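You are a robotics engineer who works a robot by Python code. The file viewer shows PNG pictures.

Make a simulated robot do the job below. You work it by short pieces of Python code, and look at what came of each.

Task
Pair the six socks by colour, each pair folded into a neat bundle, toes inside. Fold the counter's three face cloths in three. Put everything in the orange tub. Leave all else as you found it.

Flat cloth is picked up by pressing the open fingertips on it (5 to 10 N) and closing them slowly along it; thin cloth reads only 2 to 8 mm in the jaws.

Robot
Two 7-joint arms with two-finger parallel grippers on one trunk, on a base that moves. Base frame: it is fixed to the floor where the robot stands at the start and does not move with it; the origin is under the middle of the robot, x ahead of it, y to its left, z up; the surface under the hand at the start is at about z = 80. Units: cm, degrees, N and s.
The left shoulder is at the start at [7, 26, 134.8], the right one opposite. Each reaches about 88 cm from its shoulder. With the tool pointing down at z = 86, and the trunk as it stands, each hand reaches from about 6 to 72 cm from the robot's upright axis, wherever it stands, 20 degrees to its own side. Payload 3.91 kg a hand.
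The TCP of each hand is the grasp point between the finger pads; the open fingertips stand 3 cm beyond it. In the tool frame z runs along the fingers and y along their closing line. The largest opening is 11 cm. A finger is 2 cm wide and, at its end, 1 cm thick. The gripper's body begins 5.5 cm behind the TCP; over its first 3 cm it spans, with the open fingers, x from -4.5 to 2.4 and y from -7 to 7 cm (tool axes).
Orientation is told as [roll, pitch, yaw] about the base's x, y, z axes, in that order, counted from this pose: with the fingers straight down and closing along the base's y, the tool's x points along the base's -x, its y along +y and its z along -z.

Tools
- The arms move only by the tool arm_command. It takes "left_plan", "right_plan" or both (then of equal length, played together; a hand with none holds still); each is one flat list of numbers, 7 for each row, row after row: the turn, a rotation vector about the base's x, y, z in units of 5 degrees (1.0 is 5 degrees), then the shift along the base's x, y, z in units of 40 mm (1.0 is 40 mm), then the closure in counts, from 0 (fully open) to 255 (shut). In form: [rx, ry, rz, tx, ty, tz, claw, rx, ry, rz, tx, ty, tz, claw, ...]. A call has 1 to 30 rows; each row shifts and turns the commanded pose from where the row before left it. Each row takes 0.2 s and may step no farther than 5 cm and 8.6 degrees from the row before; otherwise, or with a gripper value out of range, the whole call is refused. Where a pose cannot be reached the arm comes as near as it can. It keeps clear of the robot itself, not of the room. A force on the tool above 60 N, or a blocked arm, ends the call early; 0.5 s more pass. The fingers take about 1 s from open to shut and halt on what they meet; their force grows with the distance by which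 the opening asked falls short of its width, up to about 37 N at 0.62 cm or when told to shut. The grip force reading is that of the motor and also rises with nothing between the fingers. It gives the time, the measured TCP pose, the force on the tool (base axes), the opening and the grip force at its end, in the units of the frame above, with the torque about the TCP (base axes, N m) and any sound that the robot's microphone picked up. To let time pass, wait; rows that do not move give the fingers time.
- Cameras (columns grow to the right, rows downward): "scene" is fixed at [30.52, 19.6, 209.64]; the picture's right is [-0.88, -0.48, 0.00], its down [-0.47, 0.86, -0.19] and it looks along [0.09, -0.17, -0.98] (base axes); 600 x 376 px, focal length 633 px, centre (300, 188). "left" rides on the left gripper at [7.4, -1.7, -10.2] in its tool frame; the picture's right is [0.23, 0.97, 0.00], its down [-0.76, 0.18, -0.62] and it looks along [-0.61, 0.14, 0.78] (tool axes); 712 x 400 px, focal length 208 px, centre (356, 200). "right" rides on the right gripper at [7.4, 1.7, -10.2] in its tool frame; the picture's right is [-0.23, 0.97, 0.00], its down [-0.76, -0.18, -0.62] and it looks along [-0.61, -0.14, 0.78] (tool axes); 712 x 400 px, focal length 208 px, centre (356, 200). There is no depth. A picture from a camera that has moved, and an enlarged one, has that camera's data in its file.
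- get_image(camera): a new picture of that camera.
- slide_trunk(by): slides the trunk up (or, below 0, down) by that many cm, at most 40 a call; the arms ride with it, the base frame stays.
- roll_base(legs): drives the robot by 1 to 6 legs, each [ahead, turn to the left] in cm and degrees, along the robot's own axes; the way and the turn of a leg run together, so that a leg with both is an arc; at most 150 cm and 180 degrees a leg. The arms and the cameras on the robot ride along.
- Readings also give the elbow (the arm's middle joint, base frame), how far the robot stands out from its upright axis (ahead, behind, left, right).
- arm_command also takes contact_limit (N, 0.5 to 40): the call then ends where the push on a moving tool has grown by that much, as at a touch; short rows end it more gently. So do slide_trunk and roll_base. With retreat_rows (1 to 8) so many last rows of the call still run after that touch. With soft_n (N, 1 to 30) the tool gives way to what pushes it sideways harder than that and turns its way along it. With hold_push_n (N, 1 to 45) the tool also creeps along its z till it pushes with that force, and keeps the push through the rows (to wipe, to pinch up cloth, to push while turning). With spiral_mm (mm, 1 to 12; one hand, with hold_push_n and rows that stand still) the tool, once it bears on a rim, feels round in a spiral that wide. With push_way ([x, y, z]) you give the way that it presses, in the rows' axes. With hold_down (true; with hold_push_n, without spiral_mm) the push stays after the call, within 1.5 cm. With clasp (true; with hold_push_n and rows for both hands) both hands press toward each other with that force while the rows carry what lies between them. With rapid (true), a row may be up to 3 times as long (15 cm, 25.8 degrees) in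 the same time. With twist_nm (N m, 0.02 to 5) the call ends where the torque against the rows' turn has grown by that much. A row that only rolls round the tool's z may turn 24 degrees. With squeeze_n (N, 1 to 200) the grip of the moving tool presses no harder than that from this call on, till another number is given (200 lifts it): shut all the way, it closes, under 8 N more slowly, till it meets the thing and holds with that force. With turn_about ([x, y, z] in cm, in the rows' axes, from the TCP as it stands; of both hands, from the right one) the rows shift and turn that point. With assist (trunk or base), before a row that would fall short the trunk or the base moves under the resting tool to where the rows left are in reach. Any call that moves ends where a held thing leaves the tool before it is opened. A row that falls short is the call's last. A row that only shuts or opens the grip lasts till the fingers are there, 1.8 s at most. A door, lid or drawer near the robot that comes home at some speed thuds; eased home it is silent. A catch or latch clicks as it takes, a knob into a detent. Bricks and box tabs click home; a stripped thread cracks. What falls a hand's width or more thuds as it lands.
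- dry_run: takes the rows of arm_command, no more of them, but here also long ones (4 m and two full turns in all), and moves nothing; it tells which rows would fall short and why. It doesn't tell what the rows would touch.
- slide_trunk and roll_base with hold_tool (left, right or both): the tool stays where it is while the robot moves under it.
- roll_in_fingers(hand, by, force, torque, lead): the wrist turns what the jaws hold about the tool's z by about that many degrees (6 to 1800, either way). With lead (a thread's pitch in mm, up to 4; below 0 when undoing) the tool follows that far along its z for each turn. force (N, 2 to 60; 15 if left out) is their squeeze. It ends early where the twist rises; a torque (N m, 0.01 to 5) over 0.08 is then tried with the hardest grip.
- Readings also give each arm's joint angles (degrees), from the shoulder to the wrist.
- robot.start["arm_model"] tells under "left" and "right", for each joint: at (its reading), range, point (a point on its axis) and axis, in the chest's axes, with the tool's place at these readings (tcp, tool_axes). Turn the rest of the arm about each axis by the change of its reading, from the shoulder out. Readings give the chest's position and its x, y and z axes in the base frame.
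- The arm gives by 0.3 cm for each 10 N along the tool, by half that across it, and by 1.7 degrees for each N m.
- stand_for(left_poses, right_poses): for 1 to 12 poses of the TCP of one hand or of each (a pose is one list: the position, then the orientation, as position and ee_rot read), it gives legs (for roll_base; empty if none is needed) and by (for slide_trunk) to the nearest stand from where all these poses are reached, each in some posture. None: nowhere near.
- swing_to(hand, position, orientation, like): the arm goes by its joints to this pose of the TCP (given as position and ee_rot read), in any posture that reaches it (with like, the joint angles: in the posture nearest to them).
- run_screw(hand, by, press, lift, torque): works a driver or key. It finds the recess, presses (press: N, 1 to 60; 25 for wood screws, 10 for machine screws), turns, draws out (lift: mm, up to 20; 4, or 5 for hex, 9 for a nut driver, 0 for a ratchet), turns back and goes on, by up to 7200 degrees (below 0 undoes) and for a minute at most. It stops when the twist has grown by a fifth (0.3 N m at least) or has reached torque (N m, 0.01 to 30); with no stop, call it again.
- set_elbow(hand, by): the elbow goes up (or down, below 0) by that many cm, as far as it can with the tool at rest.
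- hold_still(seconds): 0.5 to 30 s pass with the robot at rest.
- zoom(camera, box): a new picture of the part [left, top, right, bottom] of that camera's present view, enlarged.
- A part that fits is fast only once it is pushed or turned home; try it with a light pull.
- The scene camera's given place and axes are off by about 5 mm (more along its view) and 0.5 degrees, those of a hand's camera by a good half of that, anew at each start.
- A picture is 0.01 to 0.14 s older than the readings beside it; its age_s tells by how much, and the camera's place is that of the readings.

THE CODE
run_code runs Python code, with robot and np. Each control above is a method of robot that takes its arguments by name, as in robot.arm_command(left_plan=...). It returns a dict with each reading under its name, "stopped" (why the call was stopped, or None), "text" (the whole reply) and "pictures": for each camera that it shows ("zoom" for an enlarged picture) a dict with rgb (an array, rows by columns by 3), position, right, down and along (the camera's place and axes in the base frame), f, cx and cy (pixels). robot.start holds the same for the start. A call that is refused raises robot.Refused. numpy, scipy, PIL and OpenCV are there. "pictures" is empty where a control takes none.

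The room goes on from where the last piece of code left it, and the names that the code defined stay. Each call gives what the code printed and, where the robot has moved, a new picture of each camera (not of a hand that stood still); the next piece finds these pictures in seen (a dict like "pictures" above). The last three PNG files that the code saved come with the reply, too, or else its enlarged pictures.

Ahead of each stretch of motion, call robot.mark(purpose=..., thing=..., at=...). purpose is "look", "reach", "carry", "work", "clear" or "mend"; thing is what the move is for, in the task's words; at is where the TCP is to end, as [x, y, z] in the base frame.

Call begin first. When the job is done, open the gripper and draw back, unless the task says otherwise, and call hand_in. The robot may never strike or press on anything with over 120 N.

Request:
begin()

```text
The code runs in /workdir/runs/start0.
time: 0.0
left_position: [57.45, 23.87, 92.32]
left_ee_rot: [0.0, 0.0, 0.0]
left_contact_force: [0.0, 0.0, 0.0]
left_ft_torque: [0.0, 0.0, 0.0]
left_finger_gap: 11.01
left_gripper_force: 0.0
left_joint angles: [71.3, 25.3, -86.4, 70.2, -79.8, -14.3, 133.1]
left_elbow: [40.7, 39.4, 123.6]
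right_position: [58.59, -27.03, 100.8]
right_ee_rot: [0.0, 0.1, 0.0]
right_contact_force: [0.0, 0.0, 0.0]
right_ft_torque: [0.0, 0.0, 0.0]
right_finger_gap: 11.01
right_gripper_force: 0.0
right_joint angles: [82.7, 29.9, -91.4, 76.4, -83.6, -5.0, 136.3]
right_elbow: [41.1, -42.2, 130.4]
trunk travel left (down, up): [-85.8, 8.2]
robot x, y, heading: [0.21, 0.26, -0.1]
stands out: [65.0, 28.0, 47.0, 49.0]
chest position: [0.03, -0.0, 134.83]
chest axes: [[1.0, 0.0, -0.0002], [0.0, 1.0, 0.0], [0.0002, 0.0, 1.0]]
at 0 s; pictures: scene, right, left
```

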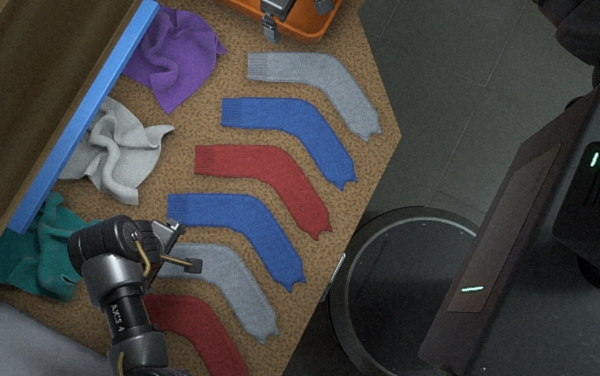

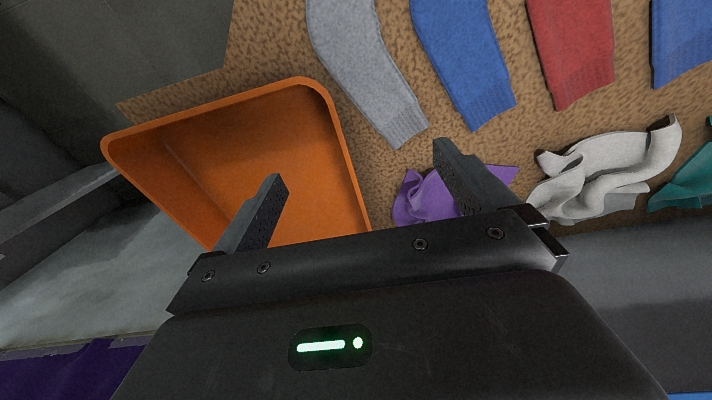

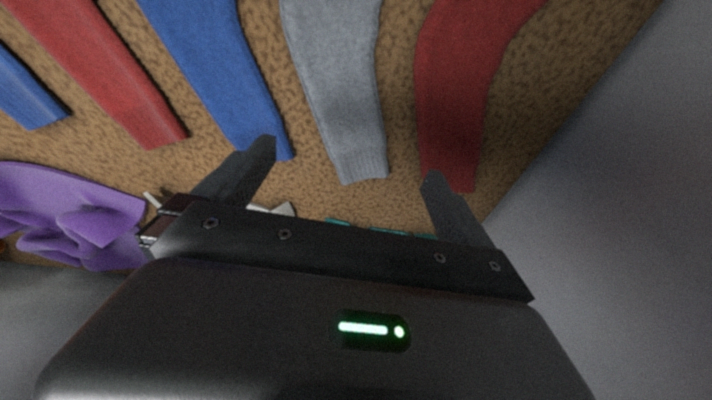

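```python
import numpy as np, cv2
from PIL import Image, ImageDraw
print(robot.start.keys())
print(robot.start['text'] if 'text' in robot.start else '')
P=robot.start['pictures']
for k,v in P.items():
    print(k,{a:(b if a!='rgb' else b.shape) for a,b in v.items()})
print(robot.start['arm_model'])
def proj(c,pts):
    pts=np.asarray(pts,float)
    d=pts-np.array(c['position'])
    z=d@np.array(c['along'])
    return np.stack([c['cx']+c['f']*(d@np.array(c['right']))/z, c['cy']+c['f']*(d@np.array(c['down']))/z],-1),z
def ray(c,u,v):
    return np.array(c['along'])+(u-c['cx'])/c['f']*np.array(c['right'])+(v-c['cy'])/c['f']*np.array(c['down'])
def back(c,u,v,z=80):
    r=ray(c,u,v);p=np.array(c['position'])
    return p+r*(z-p[2])/r[2]
def top(c,x0=15,x1=105,y0=-55,y1=60,z=80,s=10,grid=10,name=None):
    # picture: up = +x, left = +y
    H=int((x1-x0)*s);W=int((y1-y0)*s)
    X=x1-(np.arange(H)+.5)/s;Y=y1-(np.arange(W)+.5)/s
    XX,YY=np.meshgrid(X,Y,indexing='ij')
    uv,d=proj(c,np.stack([XX,YY,np.full_like(XX,z)],-1))
    uv[d<=0]=-100
    im=cv2.remap(np.ascontiguousarray(c['rgb']).astype(np.uint8),(uv[...,0]-.5).astype(np.float32),(uv[...,1]-.5).astype(np.float32),cv2.INTER_CUBIC)
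    raw=im.copy()
    if grid:
        ov=im.copy()
        for x in range(int(np.ceil(x0/grid)*grid),int(x1)+1,grid):
            r=int((x1-x)*s);cv2.line(ov,(0,r),(W,r),(255,255,0),1);cv2.putText(im,str(x),(2,r-2),0,.45,(255,255,255),1);cv2.putText(ov,str(x),(2,r-2),0,.45,(255,255,255),1)
        for y in range(int(np.ceil(y0/grid)*grid),int(y1)+1,grid):
            q=int((y1-y)*s);cv2.line(ov,(q,0),(q,H),(255,255,0),1);cv2.putText(im,str(y),(q+2,12),0,.45,(255,255,255),1);cv2.putText(ov,str(y),(q+2,12),0,.45,(255,255,255),1)
        im=cv2.addWeighted(im,.7,ov,.3,0)
    if name: Image.fromarray(im).save(name)
    return raw
top(P['scene'],name='top.png')
top(P['right'],name='topr.png')
top(P['left'],name='topl.png')
```

```text
dict_keys(['stopped', 'text', 'time', 'left_position', 'left_ee_rot', 'left_contact_force', 'left_ft_torque', 'left_finger_gap', 'left_gripper_force', 'left_joint angles', 'left_elbow', 'right_position', 'right_ee_rot', 'right_contact_force', 'right_ft_torque', 'right_finger_gap', 'right_gripper_force', 'right_joint angles', 'right_elbow', 'trunk travel left (down, up)', 'robot x, y, heading', 'stands out', 'chest position', 'chest axes', 'pictures', 'arm_model'])
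time: 0.0
left_position: [57.45, 23.87, 92.32]
left_ee_rot: [0.0, 0.0, 0.0]
left_contact_force: [0.0, 0.0, 0.0]
left_ft_torque: [0.0, 0.0, 0.0]
left_finger_gap: 11.01
left_gripper_force: 0.0
left_joint angles: [71.3, 25.3, -86.4, 70.2, -79.8, -14.3, 133.1]
left_elbow: [40.7, 39.4, 123.6]
right_position: [58.59, -27.03, 100.8]
right_ee_rot: [0.0, 0.1, 0.0]
right_contact_force: [0.0, 0.0, 0.0]
right_ft_torque: [0.0, 0.0, 0.0]
right_finger_gap: 11.01
right_gripper_force: 0.0
right_joint angles: [82.7, 29.9, -91.4, 76.4, -83.6, -5.0, 136.3]
right_elbow: [41.1, -42.2, 130.4]
trunk travel left (down, up): [-85.8, 8.2]
robot x, y, heading: [0.21, 0.26, -0.1]
stands out: [65.0, 28.0, 47.0, 49.0]
chest position: [0.03, -0.0, 134.83]
chest axes: [[1.0, 0.0, -0.0002], [0.0, 1.0, 0.0], [0.0002, 0.0, 1.0]]
scene {'position': array([ 30.52,  19.6 , 209.64]), 'right': array([-0.876 , -0.4823,  0.    ]), 'down': array([-0.4736,  0.8601, -0.1895]), 'along': array([ 0.0914, -0.166 , -0.9819]), 'f': 632.8, 'cx': 300.0, 'cy': 188.0, 'age_s': 0.053, 'rgb': (376, 600, 3)}
right {'position': array([ 51.28, -25.31, 110.99]), 'right': array([ 2.281e-01,  9.736e-01, -4.000e-04]), 'down': array([ 0.7613, -0.1782,  0.6235]), 'along': array([ 0.607 , -0.1425, -0.7818]), 'f': 207.5, 'cx': 356.0, 'cy': 200.0, 'age_s': 0.051, 'rgb': (400, 712, 3)}
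left {'position': array([ 50.07,  22.12, 102.61]), 'right': array([-2.269e-01,  9.740e-01,  2.000e-04]), 'down': array([0.7614, 0.1772, 0.6237]), 'along': array([ 0.6074,  0.1417, -0.7816]), 'f': 207.5, 'cx': 356.0, 'cy': 200.0, 'age_s': 0.049, 'rgb': (400, 712, 3)}
{'left': {'at': [71.27, 25.33, -86.45, 70.21, -79.81, -14.28, 133.08], 'range': [[-66.0, 170.0], [-23.0, 147.0], [-147.0, 147.0], [2.0, 144.0], [-84.0, 84.0], [-115.0, 115.0], [-172.0, 172.0]], 'point': [[6.97, 18.78, 0.01], [6.97, 26.02, 0.01], [16.69, 30.87, -3.28], [40.68, 39.41, -11.21], [58.72, 25.26, -15.96], [57.42, 23.87, -23.48], [57.41, 23.87, -28.98]], 'axis': [[0.0, -1.0, 0.0], [0.3209, 0.0, 0.9471], [-0.8561, -0.4278, 0.2901], [-0.2952, -0.056, -0.9538], [-0.6619, -0.7079, 0.2464], [-0.7303, 0.6831, 0.0004], [0.0001, -0.0005, 1.0]], 'slides': [False, False, False, False, False, False, False], 'tcp': [57.41, 23.88, -42.48], 'tool_axes': [[-1.0, 0.0, 0.0001], [0.0, 1.0, 0.0005], [-0.0001, 0.0005, -1.0]]}, 'right': {'at': [82.68, 29.88, -91.39, 76.39, -83.63, -4.95, 136.34], 'range': [[-66.0, 170.0], [-23.0, 147.0], [-147.0, 147.0], [2.0, 144.0], [-84.0, 84.0], [-115.0, 115.0], [-172.0, 172.0]], 'point': [[6.97, -18.78, 0.01], [6.97, -26.01, 0.01], [16.73, -31.67, -1.24], [41.03, -42.18, -4.44], [59.04, -27.48, -7.28], [58.55, -27.02, -15.0], [58.55, -27.02, -20.5]], 'axis': [[0.0, -1.0, 0.0], [-0.1272, 0.0, -0.9919], [0.86, -0.4983, -0.1103], [0.1392, 0.021, 0.99], [0.7203, -0.6883, -0.0866], [0.6908, 0.723, -0.0004], [-0.0005, -0.0001, -1.0]], 'slides': [False, False, False, False, False, False, False], 'tcp': [58.54, -27.03, -34.0], 'tool_axes': [[-1.0, 0.0006, 0.0005], [0.0006, 1.0, -0.0001], [-0.0005, -0.0001, -1.0]]}}
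at 0 s; pictures: top.png, topr.png, topl.png
```

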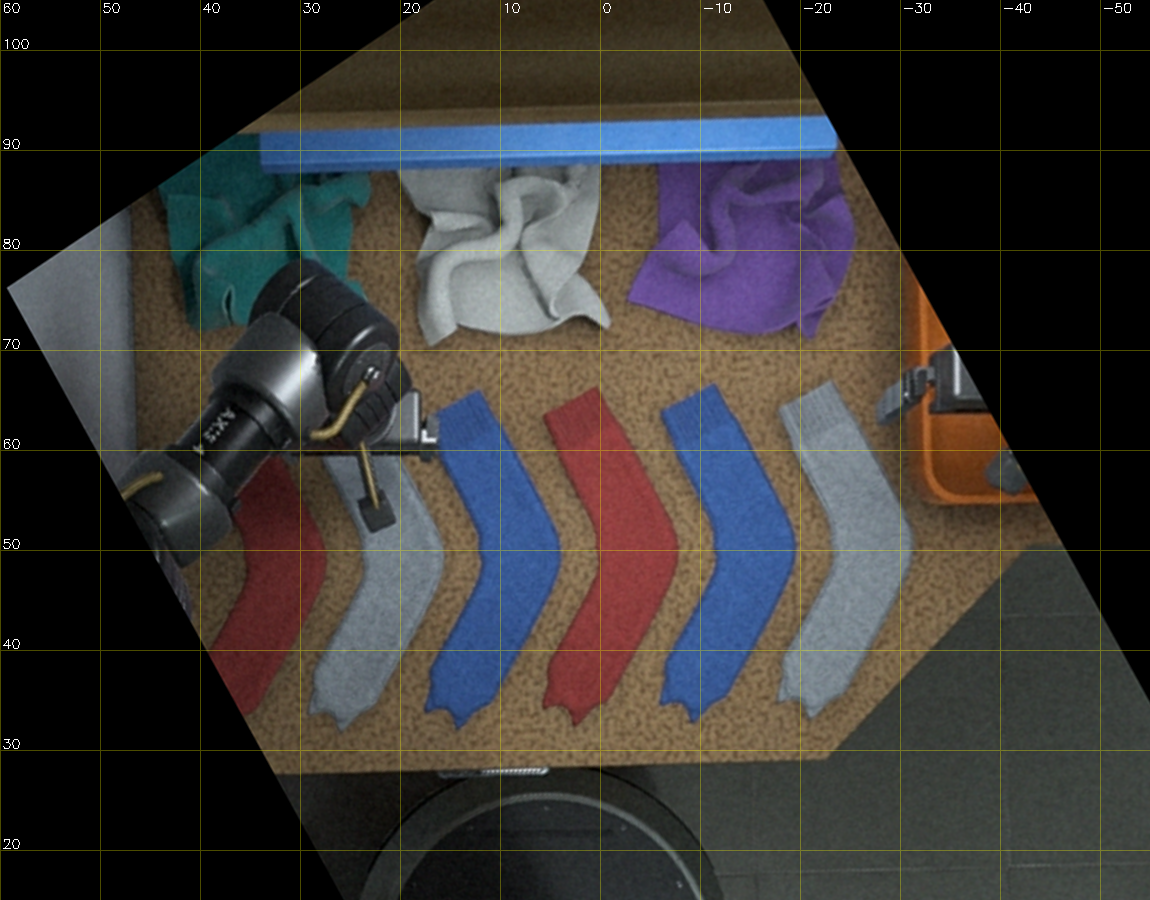

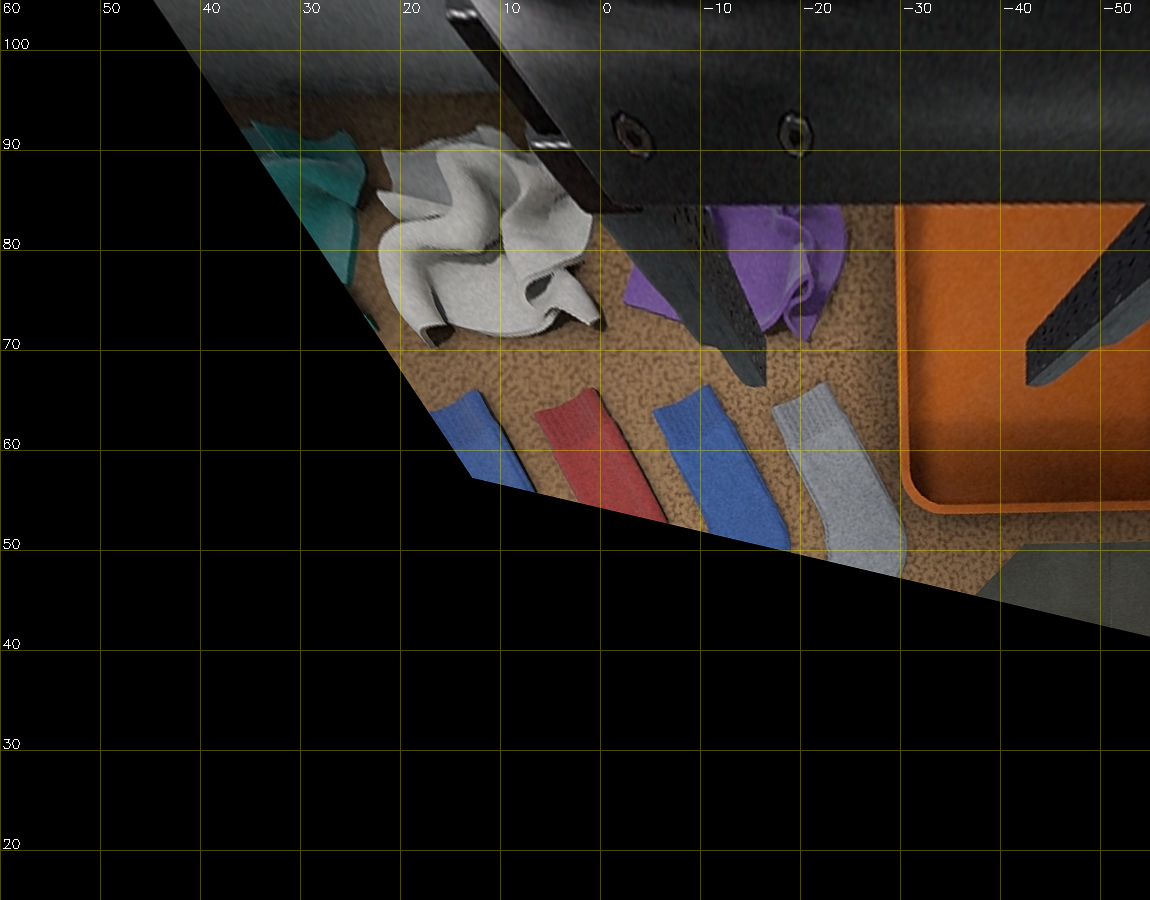

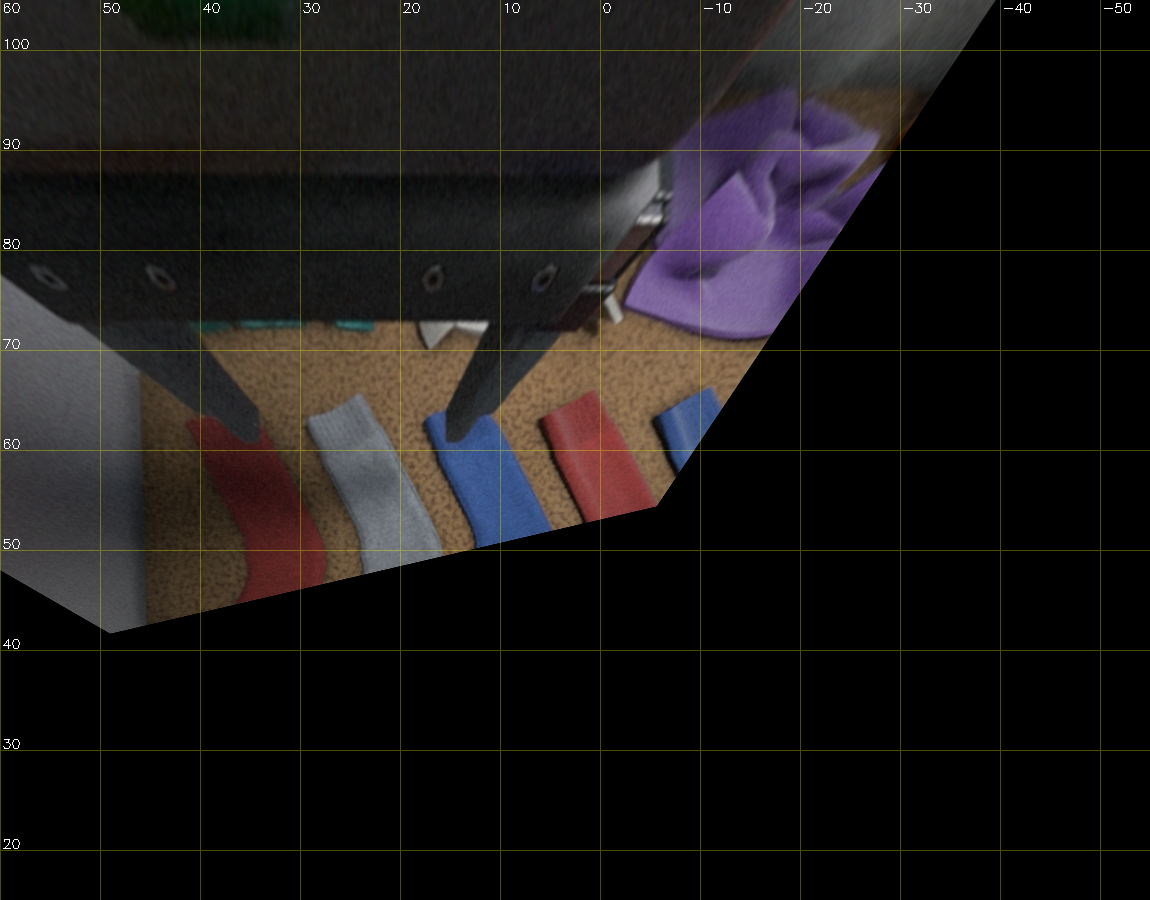

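```python
def zm(cam,box,name=None):
    r=robot.zoom(camera=cam,box=box)
    z=r['pictures']['zoom']
    if name: Image.fromarray(z['rgb']).save(name)
    return z
z1=zm('scene',[0,0,300,188],'z1.png')
z2=zm('scene',[0,188,300,376],'z2.png')
z3=zm('scene',[300,100,600,376],'z3.png')
print(z1['rgb'].shape,z1['f'])
```

```text
(376, 600, 3) 1265.5
at 0 s; pictures: z1.png, z2.png, z3.png
```

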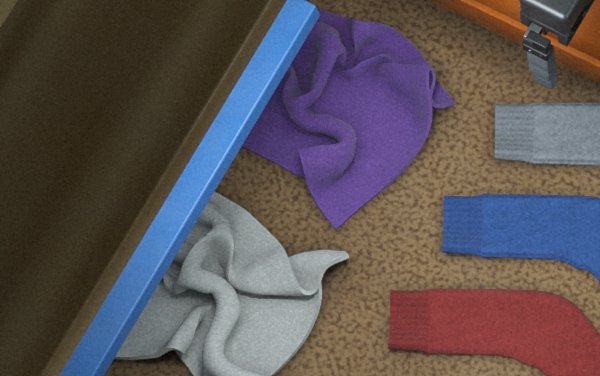

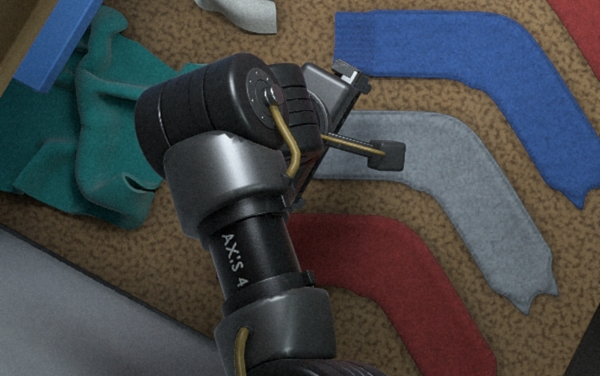

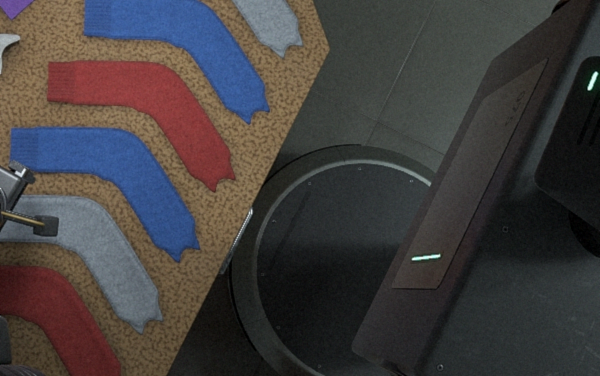

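```python
for k in ['left','right']:
    im=Image.fromarray(P[k]['rgb']).resize((1424,800),Image.LANCZOS)
    a=np.asarray(im).astype(float)/255
    Image.fromarray((a**0.7*255).astype(np.uint8)).save(k+'.png')
S=P['scene'];R=P['right'];L=P['left']
for z in [80,90,100,110,120,130,140,150]:
    print(z, back(S,158,5,z).round(1), back(S,20,232,z).round(1), back(S,143,0,z).round(1), back(S,8,225,z).round(1))
for u,v in [(675,397),(711,392),(140,346),(0,360),(5,348)]:
    r=ray(R,u,v);print(u,v,r.round(2),[(np.array(R['position'])+r*(x-R['position'][0])/r[0]).round(1) for x in (60,70,80,90,96)])
Image.fromarray((((np.asarray(Image.fromarray(S['rgb']).resize((1500,940),Image.LANCZOS))/255.)**.6)*255).astype(np.uint8)).save('scene.png')
```

```text
80 [ 89.9 -23.3  80. ] [88.6 33.6 80. ] [ 93.5 -22.7  80. ] [91.6 33.5 80. ]
90 [ 85.4 -20.   90. ] [84.2 32.5 90. ] [ 88.6 -19.4  90. ] [86.9 32.5 90. ]
100 [ 80.8 -16.6 100. ] [ 79.7  31.4 100. ] [ 83.8 -16.2 100. ] [ 82.2  31.4 100. ]
110 [ 76.2 -13.3 110. ] [ 75.2  30.3 110. ] [ 78.9 -12.9 110. ] [ 77.5  30.3 110. ]
120 [ 71.6 -10.  120. ] [ 70.7  29.3 120. ] [ 74.   -9.6 120. ] [ 72.8  29.2 120. ]
130 [ 67.   -6.7 130. ] [ 66.2  28.2 130. ] [ 69.2  -6.4 130. ] [ 68.   28.2 130. ]
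140 [ 62.4  -3.4 140. ] [ 61.7  27.1 140. ] [ 64.3  -3.1 140. ] [ 63.3  27.1 140. ]
150 [ 5.79e+01 -1.00e-01  1.50e+02] [ 57.3  26.  150. ] [5.95e+01 1.00e-01 1.50e+02] [ 58.6  26.  150. ]
675 397 [ 1.68  1.19 -0.19] [array([ 60. , -19.2, 110. ]), array([ 70. , -12.1, 108.9]), array([ 80. ,  -5.1, 107.7]), array([ 90. ,   2. , 106.6]), array([ 96. ,   6.2, 105.9])]
711 392 [ 1.7   1.36 -0.21] [array([ 60. , -18.3, 109.9]), array([ 70. , -10.4, 108.7]), array([ 80. ,  -2.4, 107.5]), array([ 90. ,   5.6, 106.3]), array([ 96. ,  10.4, 105.6])]
140 346 [ 0.91 -1.28 -0.34] [array([ 60. , -37.7, 107.7]), array([ 70. , -51.8, 103.9]), array([ 80. , -66. , 100.1]), array([ 90. , -80.1,  96.3]), array([ 96. , -88.6,  94.1])]
0 360 [ 0.8  -1.95 -0.3 ] [array([ 60. , -46.5, 107.7]), array([ 70. , -70.8, 104. ]), array([ 80. , -95.1, 100.2]), array([  90. , -119.4,   96.5]), array([  96. , -134. ,   94.3])]
5 348 [ 0.76 -1.92 -0.34] [array([ 60. , -47.2, 107.2]), array([ 70. , -72.3, 102.7]), array([ 80. , -97.3,  98.3]), array([  90. , -122.4,   93.9]), array([  96. , -137.5,   91.3])]
at 0 s; pictures: left.png, right.png, scene.png
```

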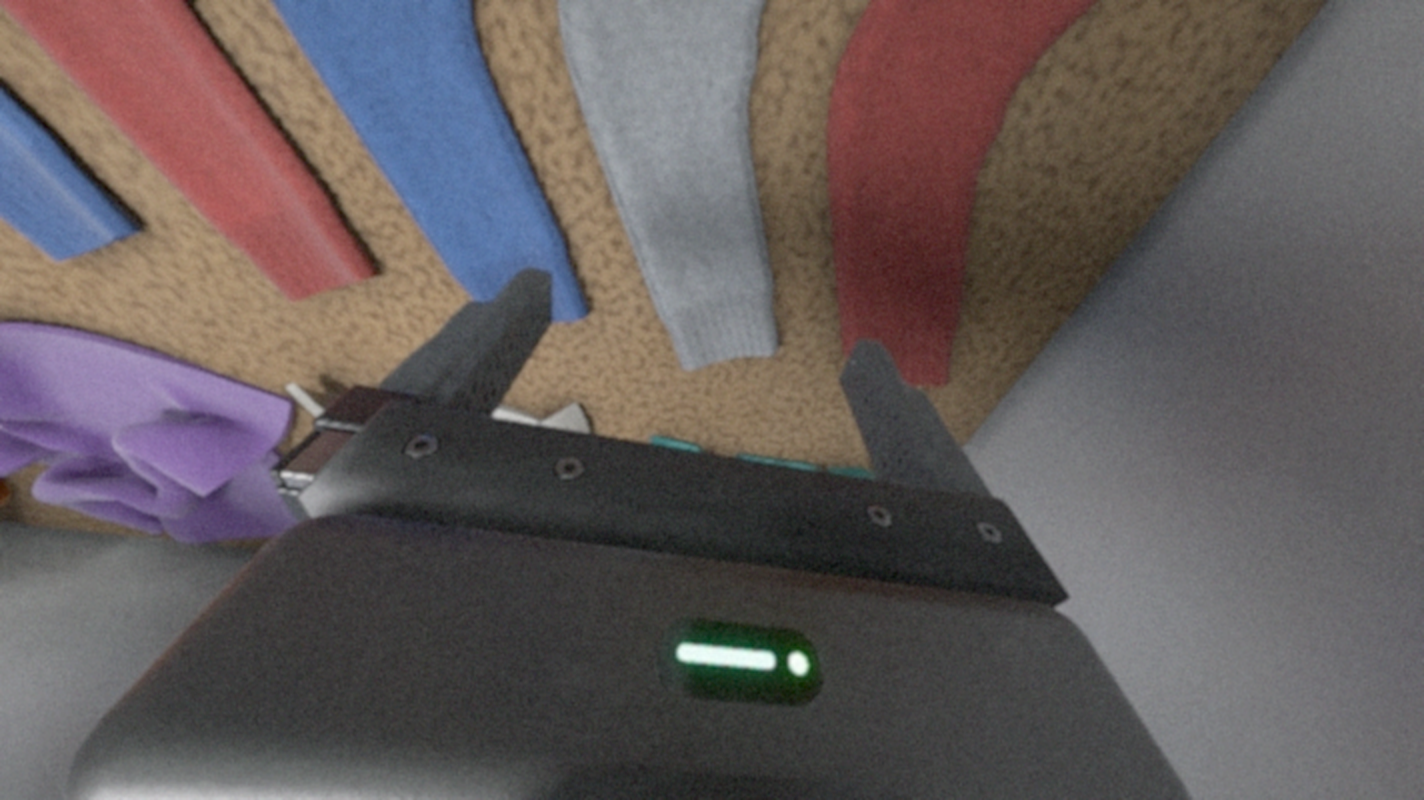

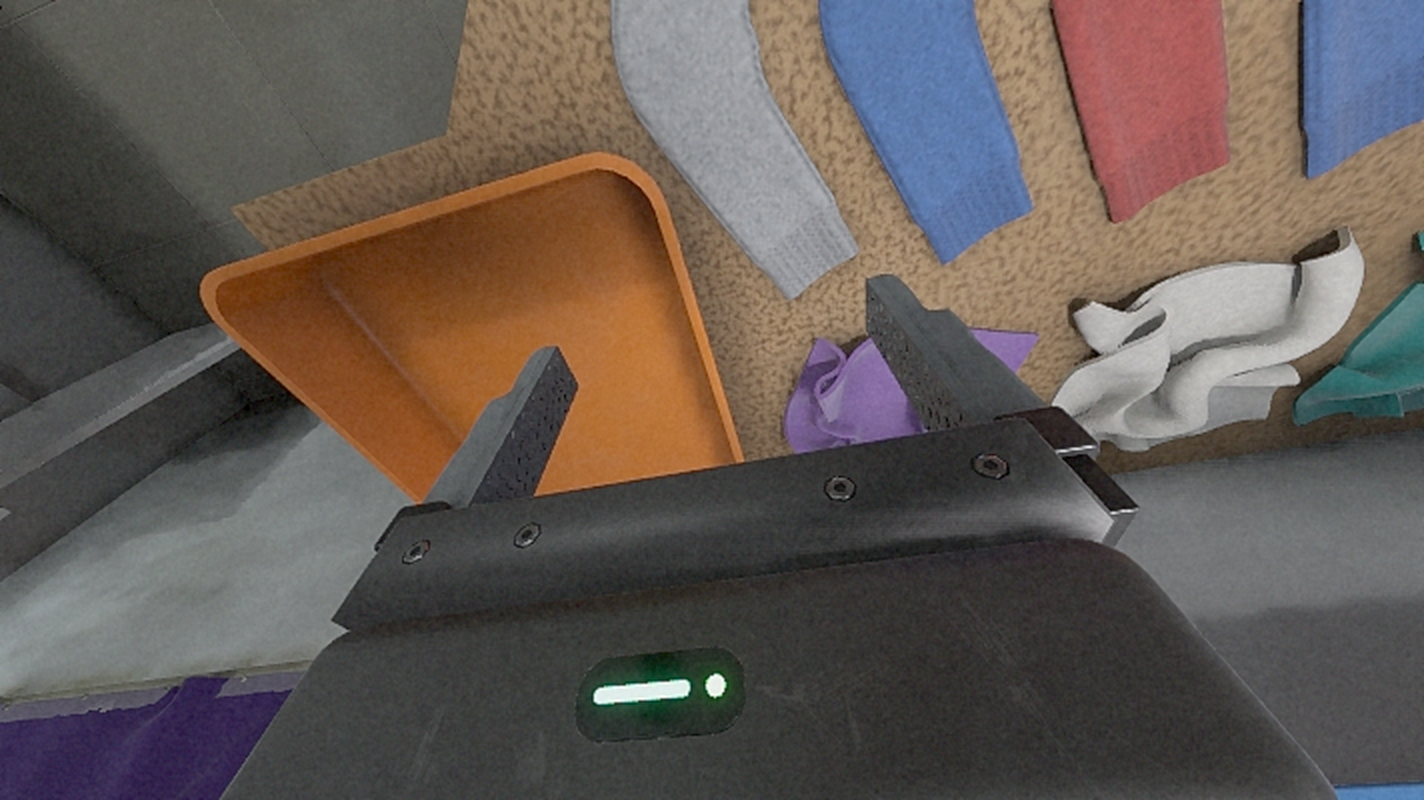

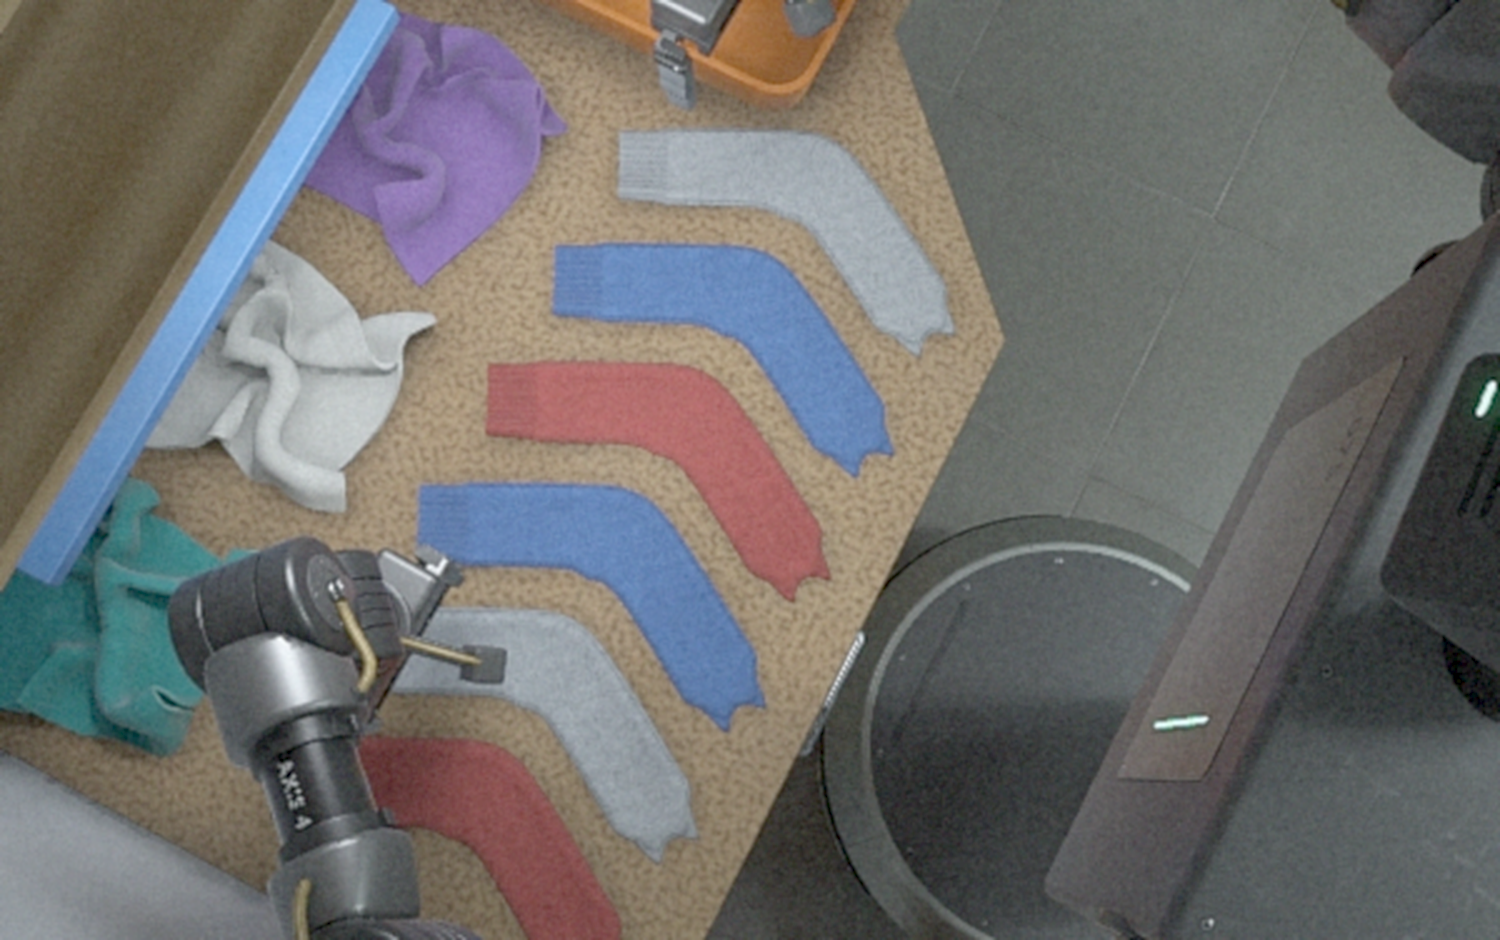

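```python
import time
def tri(obs):
    A=np.zeros((3,3));b=np.zeros(3)
    for c,u,v in obs:
        r=ray(c,u,v);r=r/np.linalg.norm(r);M=np.eye(3)-np.outer(r,r);A+=M;b+=M@np.array(c['position'])
    p=np.linalg.solve(A,b)
    return p,[ (proj(c,p)[0]-[u,v]).round(1) for c,u,v in obs]
# sock cuff corners, for camera agreement
print(tri([(S,620/2.5,132/2.5),(R,793/2,298/2)]), tri([(S,620/2.5,195/2.5),(R,858/2,253/2)]))
print(tri([(S,488/2.5,365/2.5),(R,1118/2,222/2),(L,297/2,299/2)]), tri([(S,488/2.5,433/2.5),(R,1228/2,162/2),(L,378/2,273/2)]))
for z in (80,86,88,90,92,94):
    print(z,'scene corner',back(S,790/2.5,106/2.5,z).round(1),'left rim',back(S,600/2.5,30/2.5,z).round(1),'front rim',back(S,845/2.5,20/2.5,z).round(1))
    print('   right: corner',back(R,632/2,160/2,z).round(1),'left rim',back(R,743/2,460/2,z).round(1),'front rim',back(R,500/2,180/2,z).round(1),'front right',back(R,200/2,290/2,z).round(1),'right rim',back(R,415/2,500/2,z).round(1))
print('counter',[back(R,u/2,v/2).round(1) for u,v in [(232,209),(447,133),(470,0),(1400,435),(1140,475)]])
print('tub floor',[back(R,u/2,v/2,80.5).round(1) for u,v in [(330,280),(455,440)]])
print('wall',[back(L,u/2,v/2).round(1) for u,v in [(1330,0),(970,440)]])
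r=robot.dry_run(left_plan=[0,0,0,0,-9,-2,0])
print(r)
```

```text
(array([ 66.31686509, -22.52148767,  81.303145  ]), [array([0.7, 1.2]), array([-0.5,  1.9])]) (array([ 63.60581146, -17.60461496,  81.57561638]), [array([0.2, 0.3]), array([-0.1,  0.5])])
(array([66.1256932 ,  0.65503841, 79.9793359 ]), [array([0.4, 1.4]), array([-1.7,  0.1]), array([-1.3,  2.1])]) (array([63.2144276 ,  5.83104907, 80.32724633]), [array([-0.5,  1.3]), array([-1.9, -1.7]), array([-2.4,  2.6])])
80 scene corner [ 55.1 -32.4  80. ] left rim [ 73.2 -30.6  80. ] front rim [ 54.8 -41.8  80. ]
   right: corner [ 54.6 -31.5  80. ] left rim [ 84.2 -29.6  80. ] front rim [ 53.7 -40.5  80. ] front right [ 55.3 -67.8  80. ] right rim [ 82.1 -68.6  80. ]
86 scene corner [ 54. -30.  86.] left rim [ 71.3 -28.2  86. ] front rim [ 53.6 -39.   86. ]
   right: corner [ 54.  -30.3  86. ] left rim [ 77.8 -28.8  86. ] front rim [ 53.2 -37.6  86. ] front right [ 54.5 -59.5  86. ] right rim [ 76.1 -60.2  86. ]
88 scene corner [ 53.6 -29.2  88. ] left rim [ 70.6 -27.5  88. ] front rim [ 53.3 -38.   88. ]
   right: corner [ 53.8 -29.9  88. ] left rim [ 75.7 -28.5  88. ] front rim [ 53.1 -36.6  88. ] front right [ 54.3 -56.8  88. ] right rim [ 74.1 -57.4  88. ]
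90 scene corner [ 53.2 -28.4  90. ] left rim [ 69.9 -26.7  90. ] front rim [ 52.9 -37.1  90. ]
   right: corner [ 53.5 -29.5  90. ] left rim [ 73.6 -28.2  90. ] front rim [ 52.9 -35.6  90. ] front right [ 54.  -54.1  90. ] right rim [ 72.1 -54.6  90. ]
92 scene corner [ 52.9 -27.6  92. ] left rim [ 69.3 -25.9  92. ] front rim [ 52.5 -36.1  92. ]
   right: corner [ 53.3 -29.1  92. ] left rim [ 71.4 -27.9  92. ] front rim [ 52.8 -34.6  92. ] front right [ 53.8 -51.3  92. ] right rim [ 70.1 -51.8  92. ]
94 scene corner [ 52.5 -26.8  94. ] left rim [ 68.6 -25.1  94. ] front rim [ 52.1 -35.2  94. ]
   right: corner [ 53.1 -28.7  94. ] left rim [ 69.3 -27.7  94. ] front rim [ 52.6 -33.6  94. ] front right [ 53.5 -48.6  94. ] right rim [ 68.2 -49.1  94. ]
counter [array([ 51.1, -59.7,  80. ]), array([ 50.5, -42.3,  80. ]), array([ 45.5, -37.4,  80. ]), array([95.8, 36.5, 80. ]), array([96.6, 13.1, 80. ])]
tub floor [array([ 56.9, -56.6,  80.5]), array([ 74.1, -57.5,  80.5])]
wall [array([42.5, 45.4, 80. ]), array([67. , 46.1, 80. ])]
{'stopped': None, 'text': 'left hand would fall short: row 1 (row 1: joint 2 at its end (1 is at the shoulder); short by 8.7 cm and 0.0 degrees; no clear posture reaches the last pose from here; it does with the base 10.0 cm ahead and 0.0 to the left and the trunk moved by -15.0; it does with the tool turned by [-21.0, -21.0, 0.0] degrees about the base axes; with assist the robot looks for a place from which the rows are in reach)', 'left hand would fall short': 'row 1 (row 1: joint 2 at its end (1 is at the shoulder); short by 8.7 cm and 0.0 degrees; no clear posture reaches the last pose from here; it does with the base 10.0 cm ahead and 0.0 to the left and the trunk moved by -15.0; it does with the tool turned by [-21.0, -21.0, 0.0] degrees about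 the base axes; with assist the robot looks for a place from which the rows are in reach)', 'pictures': {}}
at 0 s; pictures: scene
```

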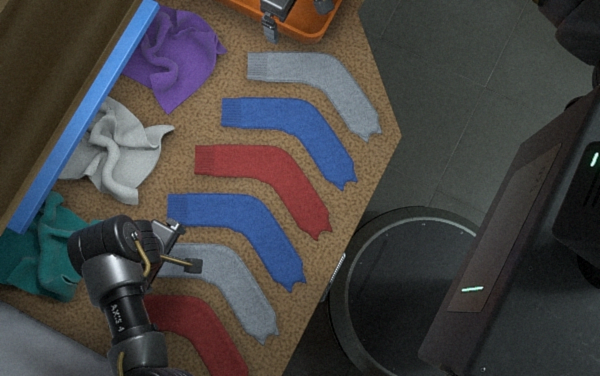

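```python
from scipy.spatial.transform import Rotation as Rot
from scipy.optimize import least_squares
AM=robot.start['arm_model']
def rodr(a,t):
    K=np.array([[0,-a[2],a[1]],[a[2],0,-a[0]],[-a[1],a[0],0]])
    return np.eye(3)+np.sin(t)*K+(1-np.cos(t))*K@K
MD={h:dict(at=np.array(AM[h]['at']),rng=np.array(AM[h]['range']),pt=np.array(AM[h]['point']),ax=np.array(AM[h]['axis'])/np.linalg.norm(AM[h]['axis'],axis=1)[:,None],tcp=np.array(AM[h]['tcp']),R=np.array(AM[h]['tool_axes']).T) for h in ('left','right')}
R0=np.diag([-1.,1,-1])
def fk(h,q,base=(0,0,0,134.83)):
    m=MD[h];Rr=rodr([0,0,1],np.radians(base[2]));t=np.array([base[0],base[1],base[3]],float)
    pts=[];axs=[]
    for i in range(7):
        p=Rr@m['pt'][i]+t;a=Rr@m['ax'][i];pts.append(p);axs.append(a)
        Ri=rodr(a,np.radians(q[i]-m['at'][i]))
        Rr=Ri@Rr;t=Ri@(t-p)+p
    return Rr@m['tcp']+t,Rr@m['R'],np.array(pts),np.array(axs)
def rpy(e): return Rot.from_euler('xyz',e,degrees=True).as_matrix()
def ik(h,p,Rw,q0,base=(0,0,0,134.83),it=60,margin=1):
    # Rw: turn from the straight-down pose
    q=np.array(q0,float);m=MD[h];Rt=Rw@R0
    for k in range(it):
        t,Rr,pts,axs=fk(h,q,base)
        e=np.r_[np.array(p)-t,20*Rot.from_matrix(Rt@Rr.T).as_rotvec()]
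        if np.linalg.norm(e)<.02:break
        J=np.vstack([np.cross(axs,t-pts).T,20*axs.T])
        free=np.ones(7,bool)
        for _ in range(4):
            Jf=J*free
            dq=np.degrees(Jf.T@np.linalg.solve(Jf@Jf.T+1.0*np.eye(6),e))
            dq*=min(1,15/max(1e-9,abs(dq).max()))
            bad=((q+dq<m['rng'][:,0]+margin)&(dq<0)&(q<=m['rng'][:,0]+margin+1e-6))|((q+dq>m['rng'][:,1]-margin)&(dq>0)&(q>=m['rng'][:,1]-margin-1e-6))
            if not bad.any():break
            free&=~bad
        q=np.clip(q+dq,m['rng'][:,0]+margin,m['rng'][:,1]-margin)
    return q,np.linalg.norm(e),fk(h,q,base)[2]
rng=np.random.default_rng(0)
def family(h,p,Rw,base=(0,0,0,134.83),n=40):
    out=[]
    for k in range(n):
        q0=MD[h]['at']+rng.normal(size=7)*[35,35,50,20,35,35,40]
        q0=np.clip(q0,MD[h]['rng'][:,0]+2,MD[h]['rng'][:,1]-2)
        q,e,pts=ik(h,p,Rw,q0,base)
        if e<.1: out.append((q,pts))
    return out
def show(h,p,e,base=(0,0,0,134.83)):
    f=family(h,p,rpy(e),base)
    if not f: print(h,p,e,base,'none');return
    f.sort(key=lambda a:a[1][3][1])
    print(h,p,e,base,len(f))
    for i in sorted(set([0,len(f)//2,len(f)-1])): print('    elbow',f[i][1][3].round(0),'q',f[i][0].round(0))
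for zc in (134.83,120,143):
    b=(0,0,0,zc)
    show('left',[58,35,83],[0,0,27],b)
    show('left',[40,35,83],[0,0,-27],b)
    show('left',[49,31,83],[0,0,0],b)
    show('right',[40,24,83],[0,0,-27],b)
    show('right',[40,12,83],[0,0,-27],b)
    show('left',[59,-12,83],[0,0,27],b)
```

```text
left [58, 35, 83] [0, 0, 27] (0, 0, 0, 134.83) 40
    elbow [ 27.  30. 103.] q [ 28.   5.   9.  66.  -2. -94.  19.]
    elbow [ 40.  41. 123.] q [  72.   28. -113.   56.  -55.    3.  149.]
    elbow [ 38.  42. 120.] q [ 64.  29. -90.  51. -66.  -9. 136.]
left [40, 35, 83] [0, 0, -27] (0, 0, 0, 134.83) 40
    elbow [ 41.  15. 122.] q [ 71. -22. 118. 101.  58. -24. 166.]
    elbow [ 32.  52. 123.] q [  68.   48. -113.  101.  -53.  -22.  112.]
    elbow [ 28.  53. 119.] q [ 53.  50. -89. 100. -65. -27. 106.]
left [49, 31, 83] [0, 0, 0] (0, 0, 0, 134.83) 39
    elbow [18. 28. 99.] q [  13.    3.    3.   89.   11. -102.  -14.]
    elbow [ 32.  47. 115.] q [ 51.  37. -73.  79. -76. -28. 124.]
    elbow [ 34.  47. 118.] q [ 58.  38. -87.  81. -69. -22. 128.]
right [40, 24, 83] [0, 0, -27] (0, 0, 0, 134.83) none
right [40, 12, 83] [0, 0, -27] (0, 0, 0, 134.83) 37
    elbow [ 32. -11. 111.] q [ 45. -19. -67.  48. -81. -55. 170.]
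    elbow [ 32. -11. 111.] q [ 44. -19. -66.  48. -81. -57. 169.]
    elbow [ 29. -11. 108.] q [ 35. -21. -46.  50. -79. -78. 154.]
left [59, -12, 83] [0, 0, 27] (0, 0, 0, 134.83) none
left [58, 35, 83] [0, 0, 27] (0, 0, 0, 120) 35
    elbow [ 40.  44. 122.] q [  97.   33. -131.   80.  -54.   12.  166.]
    elbow [ 39.  47. 115.] q [ 82.  38. -98.  75. -76.  -3. 154.]
    elbow [ 38.  47. 114.] q [ 80.  38. -93.  74. -79.  -5. 153.]
left [40, 35, 83] [0, 0, -27] (0, 0, 0, 120) 37
    elbow [ 35.  51. 126.] q [ 107.   44. -146.  122.  -46.  -10.  131.]
    elbow [ 31.  55. 116.] q [  83.   55. -104.  121.  -75.  -14.  128.]
    elbow [ 30.  56. 113.] q [ 73.  56. -90. 121. -83. -15. 127.]
left [49, 31, 83] [0, 0, 0] (0, 0, 0, 120) 38
    elbow [ 39.  46. 124.] q [ 102.   36. -135.  105.  -51.   -0.  156.]
    elbow [ 36.  50. 114.] q [ 79.  43. -94. 102. -80. -10. 148.]
    elbow [ 36.  50. 113.] q [ 76.  44. -90. 101. -83. -12. 147.]
right [40, 24, 83] [0, 0, -27] (0, 0, 0, 120) none
right [40, 12, 83] [0, 0, -27] (0, 0, 0, 120) none
left [59, -12, 83] [0, 0, 27] (0, 0, 0, 120) none
left [58, 35, 83] [0, 0, 27] (0, 0, 0, 143) 39
    elbow [ 38.  31. 122.] q [ 57.  12. -99.  12. -55.   7. 122.]
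    elbow [ 38.  33. 122.] q [ 54.  14. -56.   8. -55. -24.  93.]
    elbow [ 39.  35. 125.] q [  65.   17. -132.   35.  -39.   19.  154.]
left [40, 35, 83] [0, 0, -27] (0, 0, 0, 143) 40
    elbow [ 38.  45. 131.] q [  73.   33. -146.   89.  -24.  -13.  119.]
    elbow [ 23.  50. 118.] q [ 29.  43. -60.  83. -65. -37.  82.]
    elbow [ 27.  51. 122.] q [ 43.  45. -85.  85. -55. -28.  92.]
left [49, 31, 83] [0, 0, 0] (0, 0, 0, 143) 38
    elbow [ 40.  39. 130.] q [  72.   23. -142.   72.  -30.   -0.  147.]
    elbow [ 30.  43. 118.] q [ 40.  30. -60.  62. -66. -35. 102.]
    elbow [ 33.  43. 122.] q [ 51.  32. -87.  65. -58. -21. 116.]
right [40, 24, 83] [0, 0, -27] (0, 0, 0, 143) none
right [40, 12, 83] [0, 0, -27] (0, 0, 0, 143) 39
    elbow [ 27. -11. 114.] q [ 32. -19. -56.  40. -46. -66. 127.]
    elbow [ 30.  -9. 118.] q [ 42. -22. -76.  31. -57. -46. 150.]
    elbow [ 30.  -9. 118.] q [ 42. -22. -76.  31. -57. -46. 150.]
left [59, -12, 83] [0, 0, 27] (0, 0, 0, 143) none
at 0 s; pictures: none, as the robot has not moved
```

```python
def top2(c,name,gam=.55,**k):
    top(c,name=name,**k)
    a=np.asarray(Image.open(name)).astype(float)/255
    Image.fromarray((a**gam*255).astype(np.uint8)).save(name)
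top2(R,'f1.png',x0=-60,x1=160,y0=-260,y1=40,z=0,s=4,grid=20)
top2(S,'f2.png',x0=-70,x1=70,y0=-100,y1=60,z=0,s=6,grid=20)
z=zm('right',[0,0,240,400])
a=z['rgb'].astype(float)/255
Image.fromarray((a**.5*255).astype(np.uint8)).resize((a.shape[1]*2,a.shape[0]*2)).save('f3.png')
```

```text
at 0 s; pictures: f1.png, f2.png, f3.png
```

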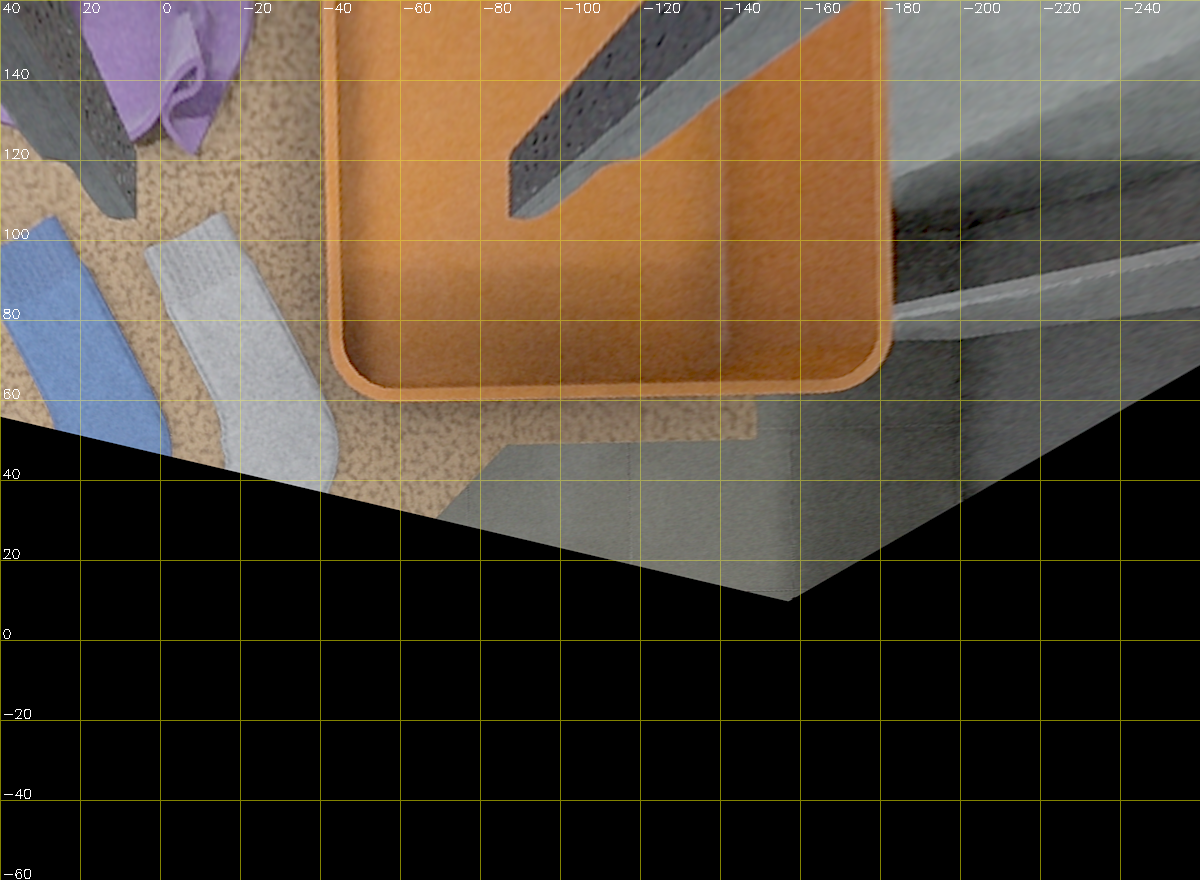

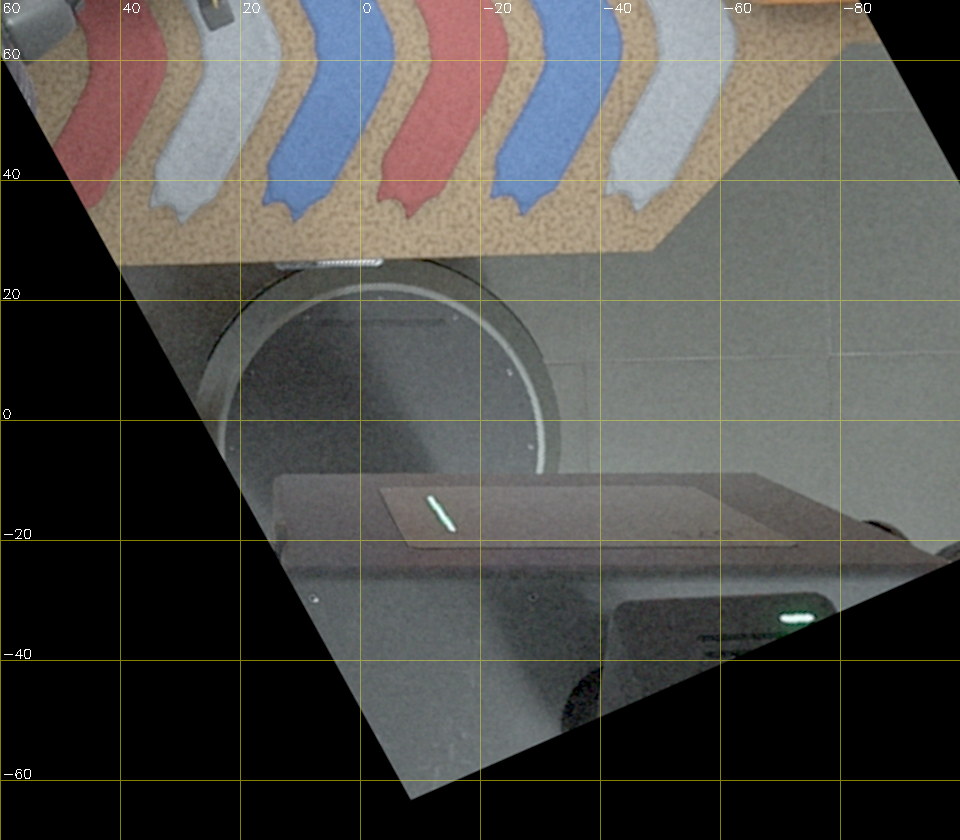

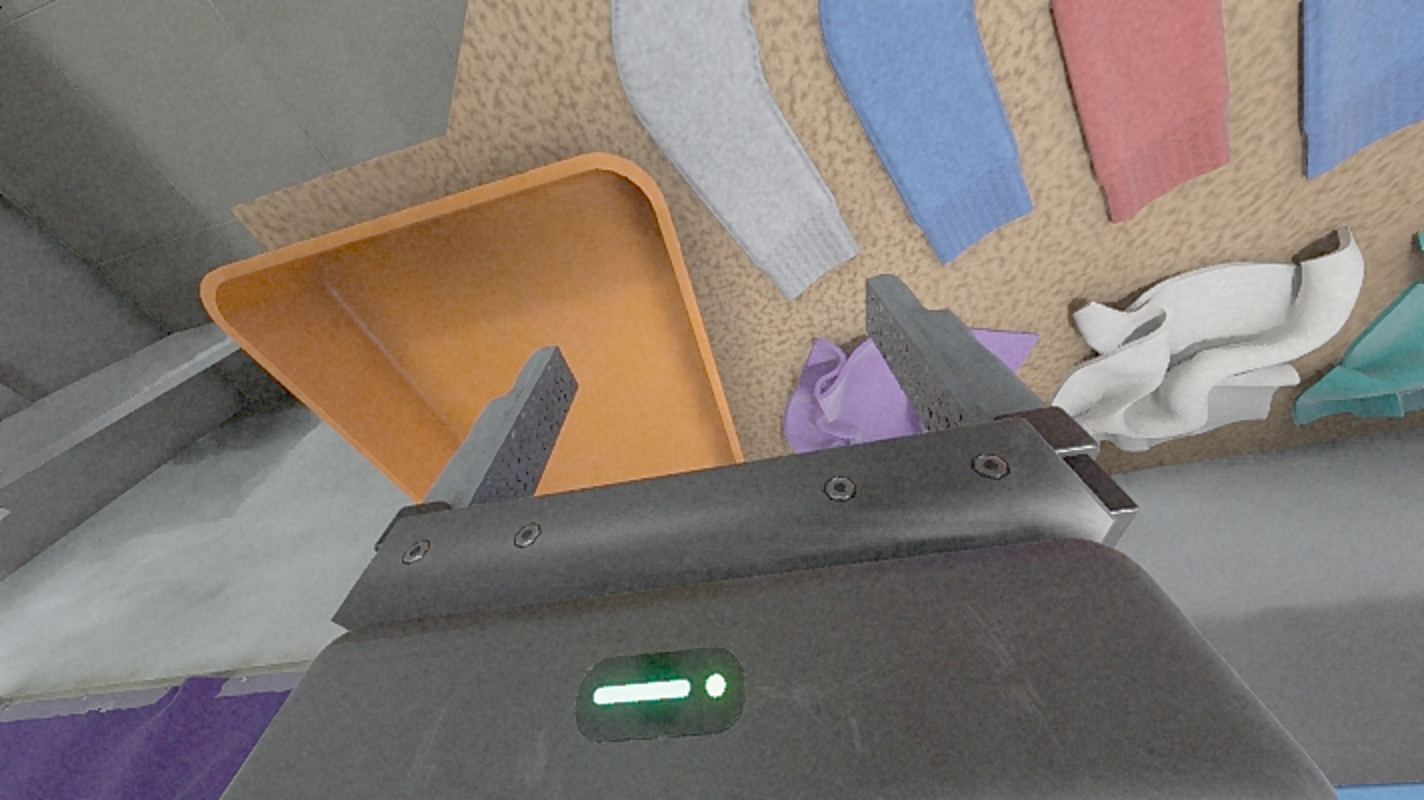

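```python
ST=dict(robot.start)
def upd(r,pr=True):
    for k,v in r.items():
        if k not in('pictures','text'): ST[k]=v
    if pr: brief(r)
    return r
def brief(r=None):
    s=ST
    print('t',s['time'],'stopped:',(r or s).get('stopped'),'base',s['robot x, y, heading'],'chest',s['chest position'])
    for h in('left','right'):
        print(' ',h,s[h+'_position'],s[h+'_ee_rot'],'F',s[h+'_contact_force'],'gap',s[h+'_finger_gap'],s[h+'_gripper_force'],'elb',s[h+'_elbow'],'q',s[h+'_joint angles'])
    if r:
        known=set(robot.start.keys())
        for k in r:
            if k not in known: print('  *',k,':',r[k])
robot.mark(purpose='reach',thing='socks (a stand clear of the wall)',at=[57,1,100])
t0=time.time()
r=upd(robot.roll_base(legs=[[0,-35]]))
print(time.time()-t0, r['pictures'].keys())
```

```text
t 2.5 stopped: None base [0.27, 0.09, -35.2] chest [-0.02, -0.09, 134.83]
  left [60.68, -13.58, 92.34] [0.1, 0.0, -35.1] F [-0.5, 0.2, 0.1] gap 11.01 0.2 elb [56.0, 8.8, 123.6] q [71.2, 25.3, -86.4, 70.3, -79.8, -14.3, 133.1]
  right [32.33, -55.87, 100.8] [0.0, 0.1, -35.2] F [0.2, 0.1, -0.2] gap 11.01 0.0 elb [9.3, -58.1, 130.4] q [82.7, 29.9, -91.3, 76.4, -83.7, -4.9, 136.3]
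3.322202205657959 dict_keys([])
at 3 s; pictures: scene, right, left
```

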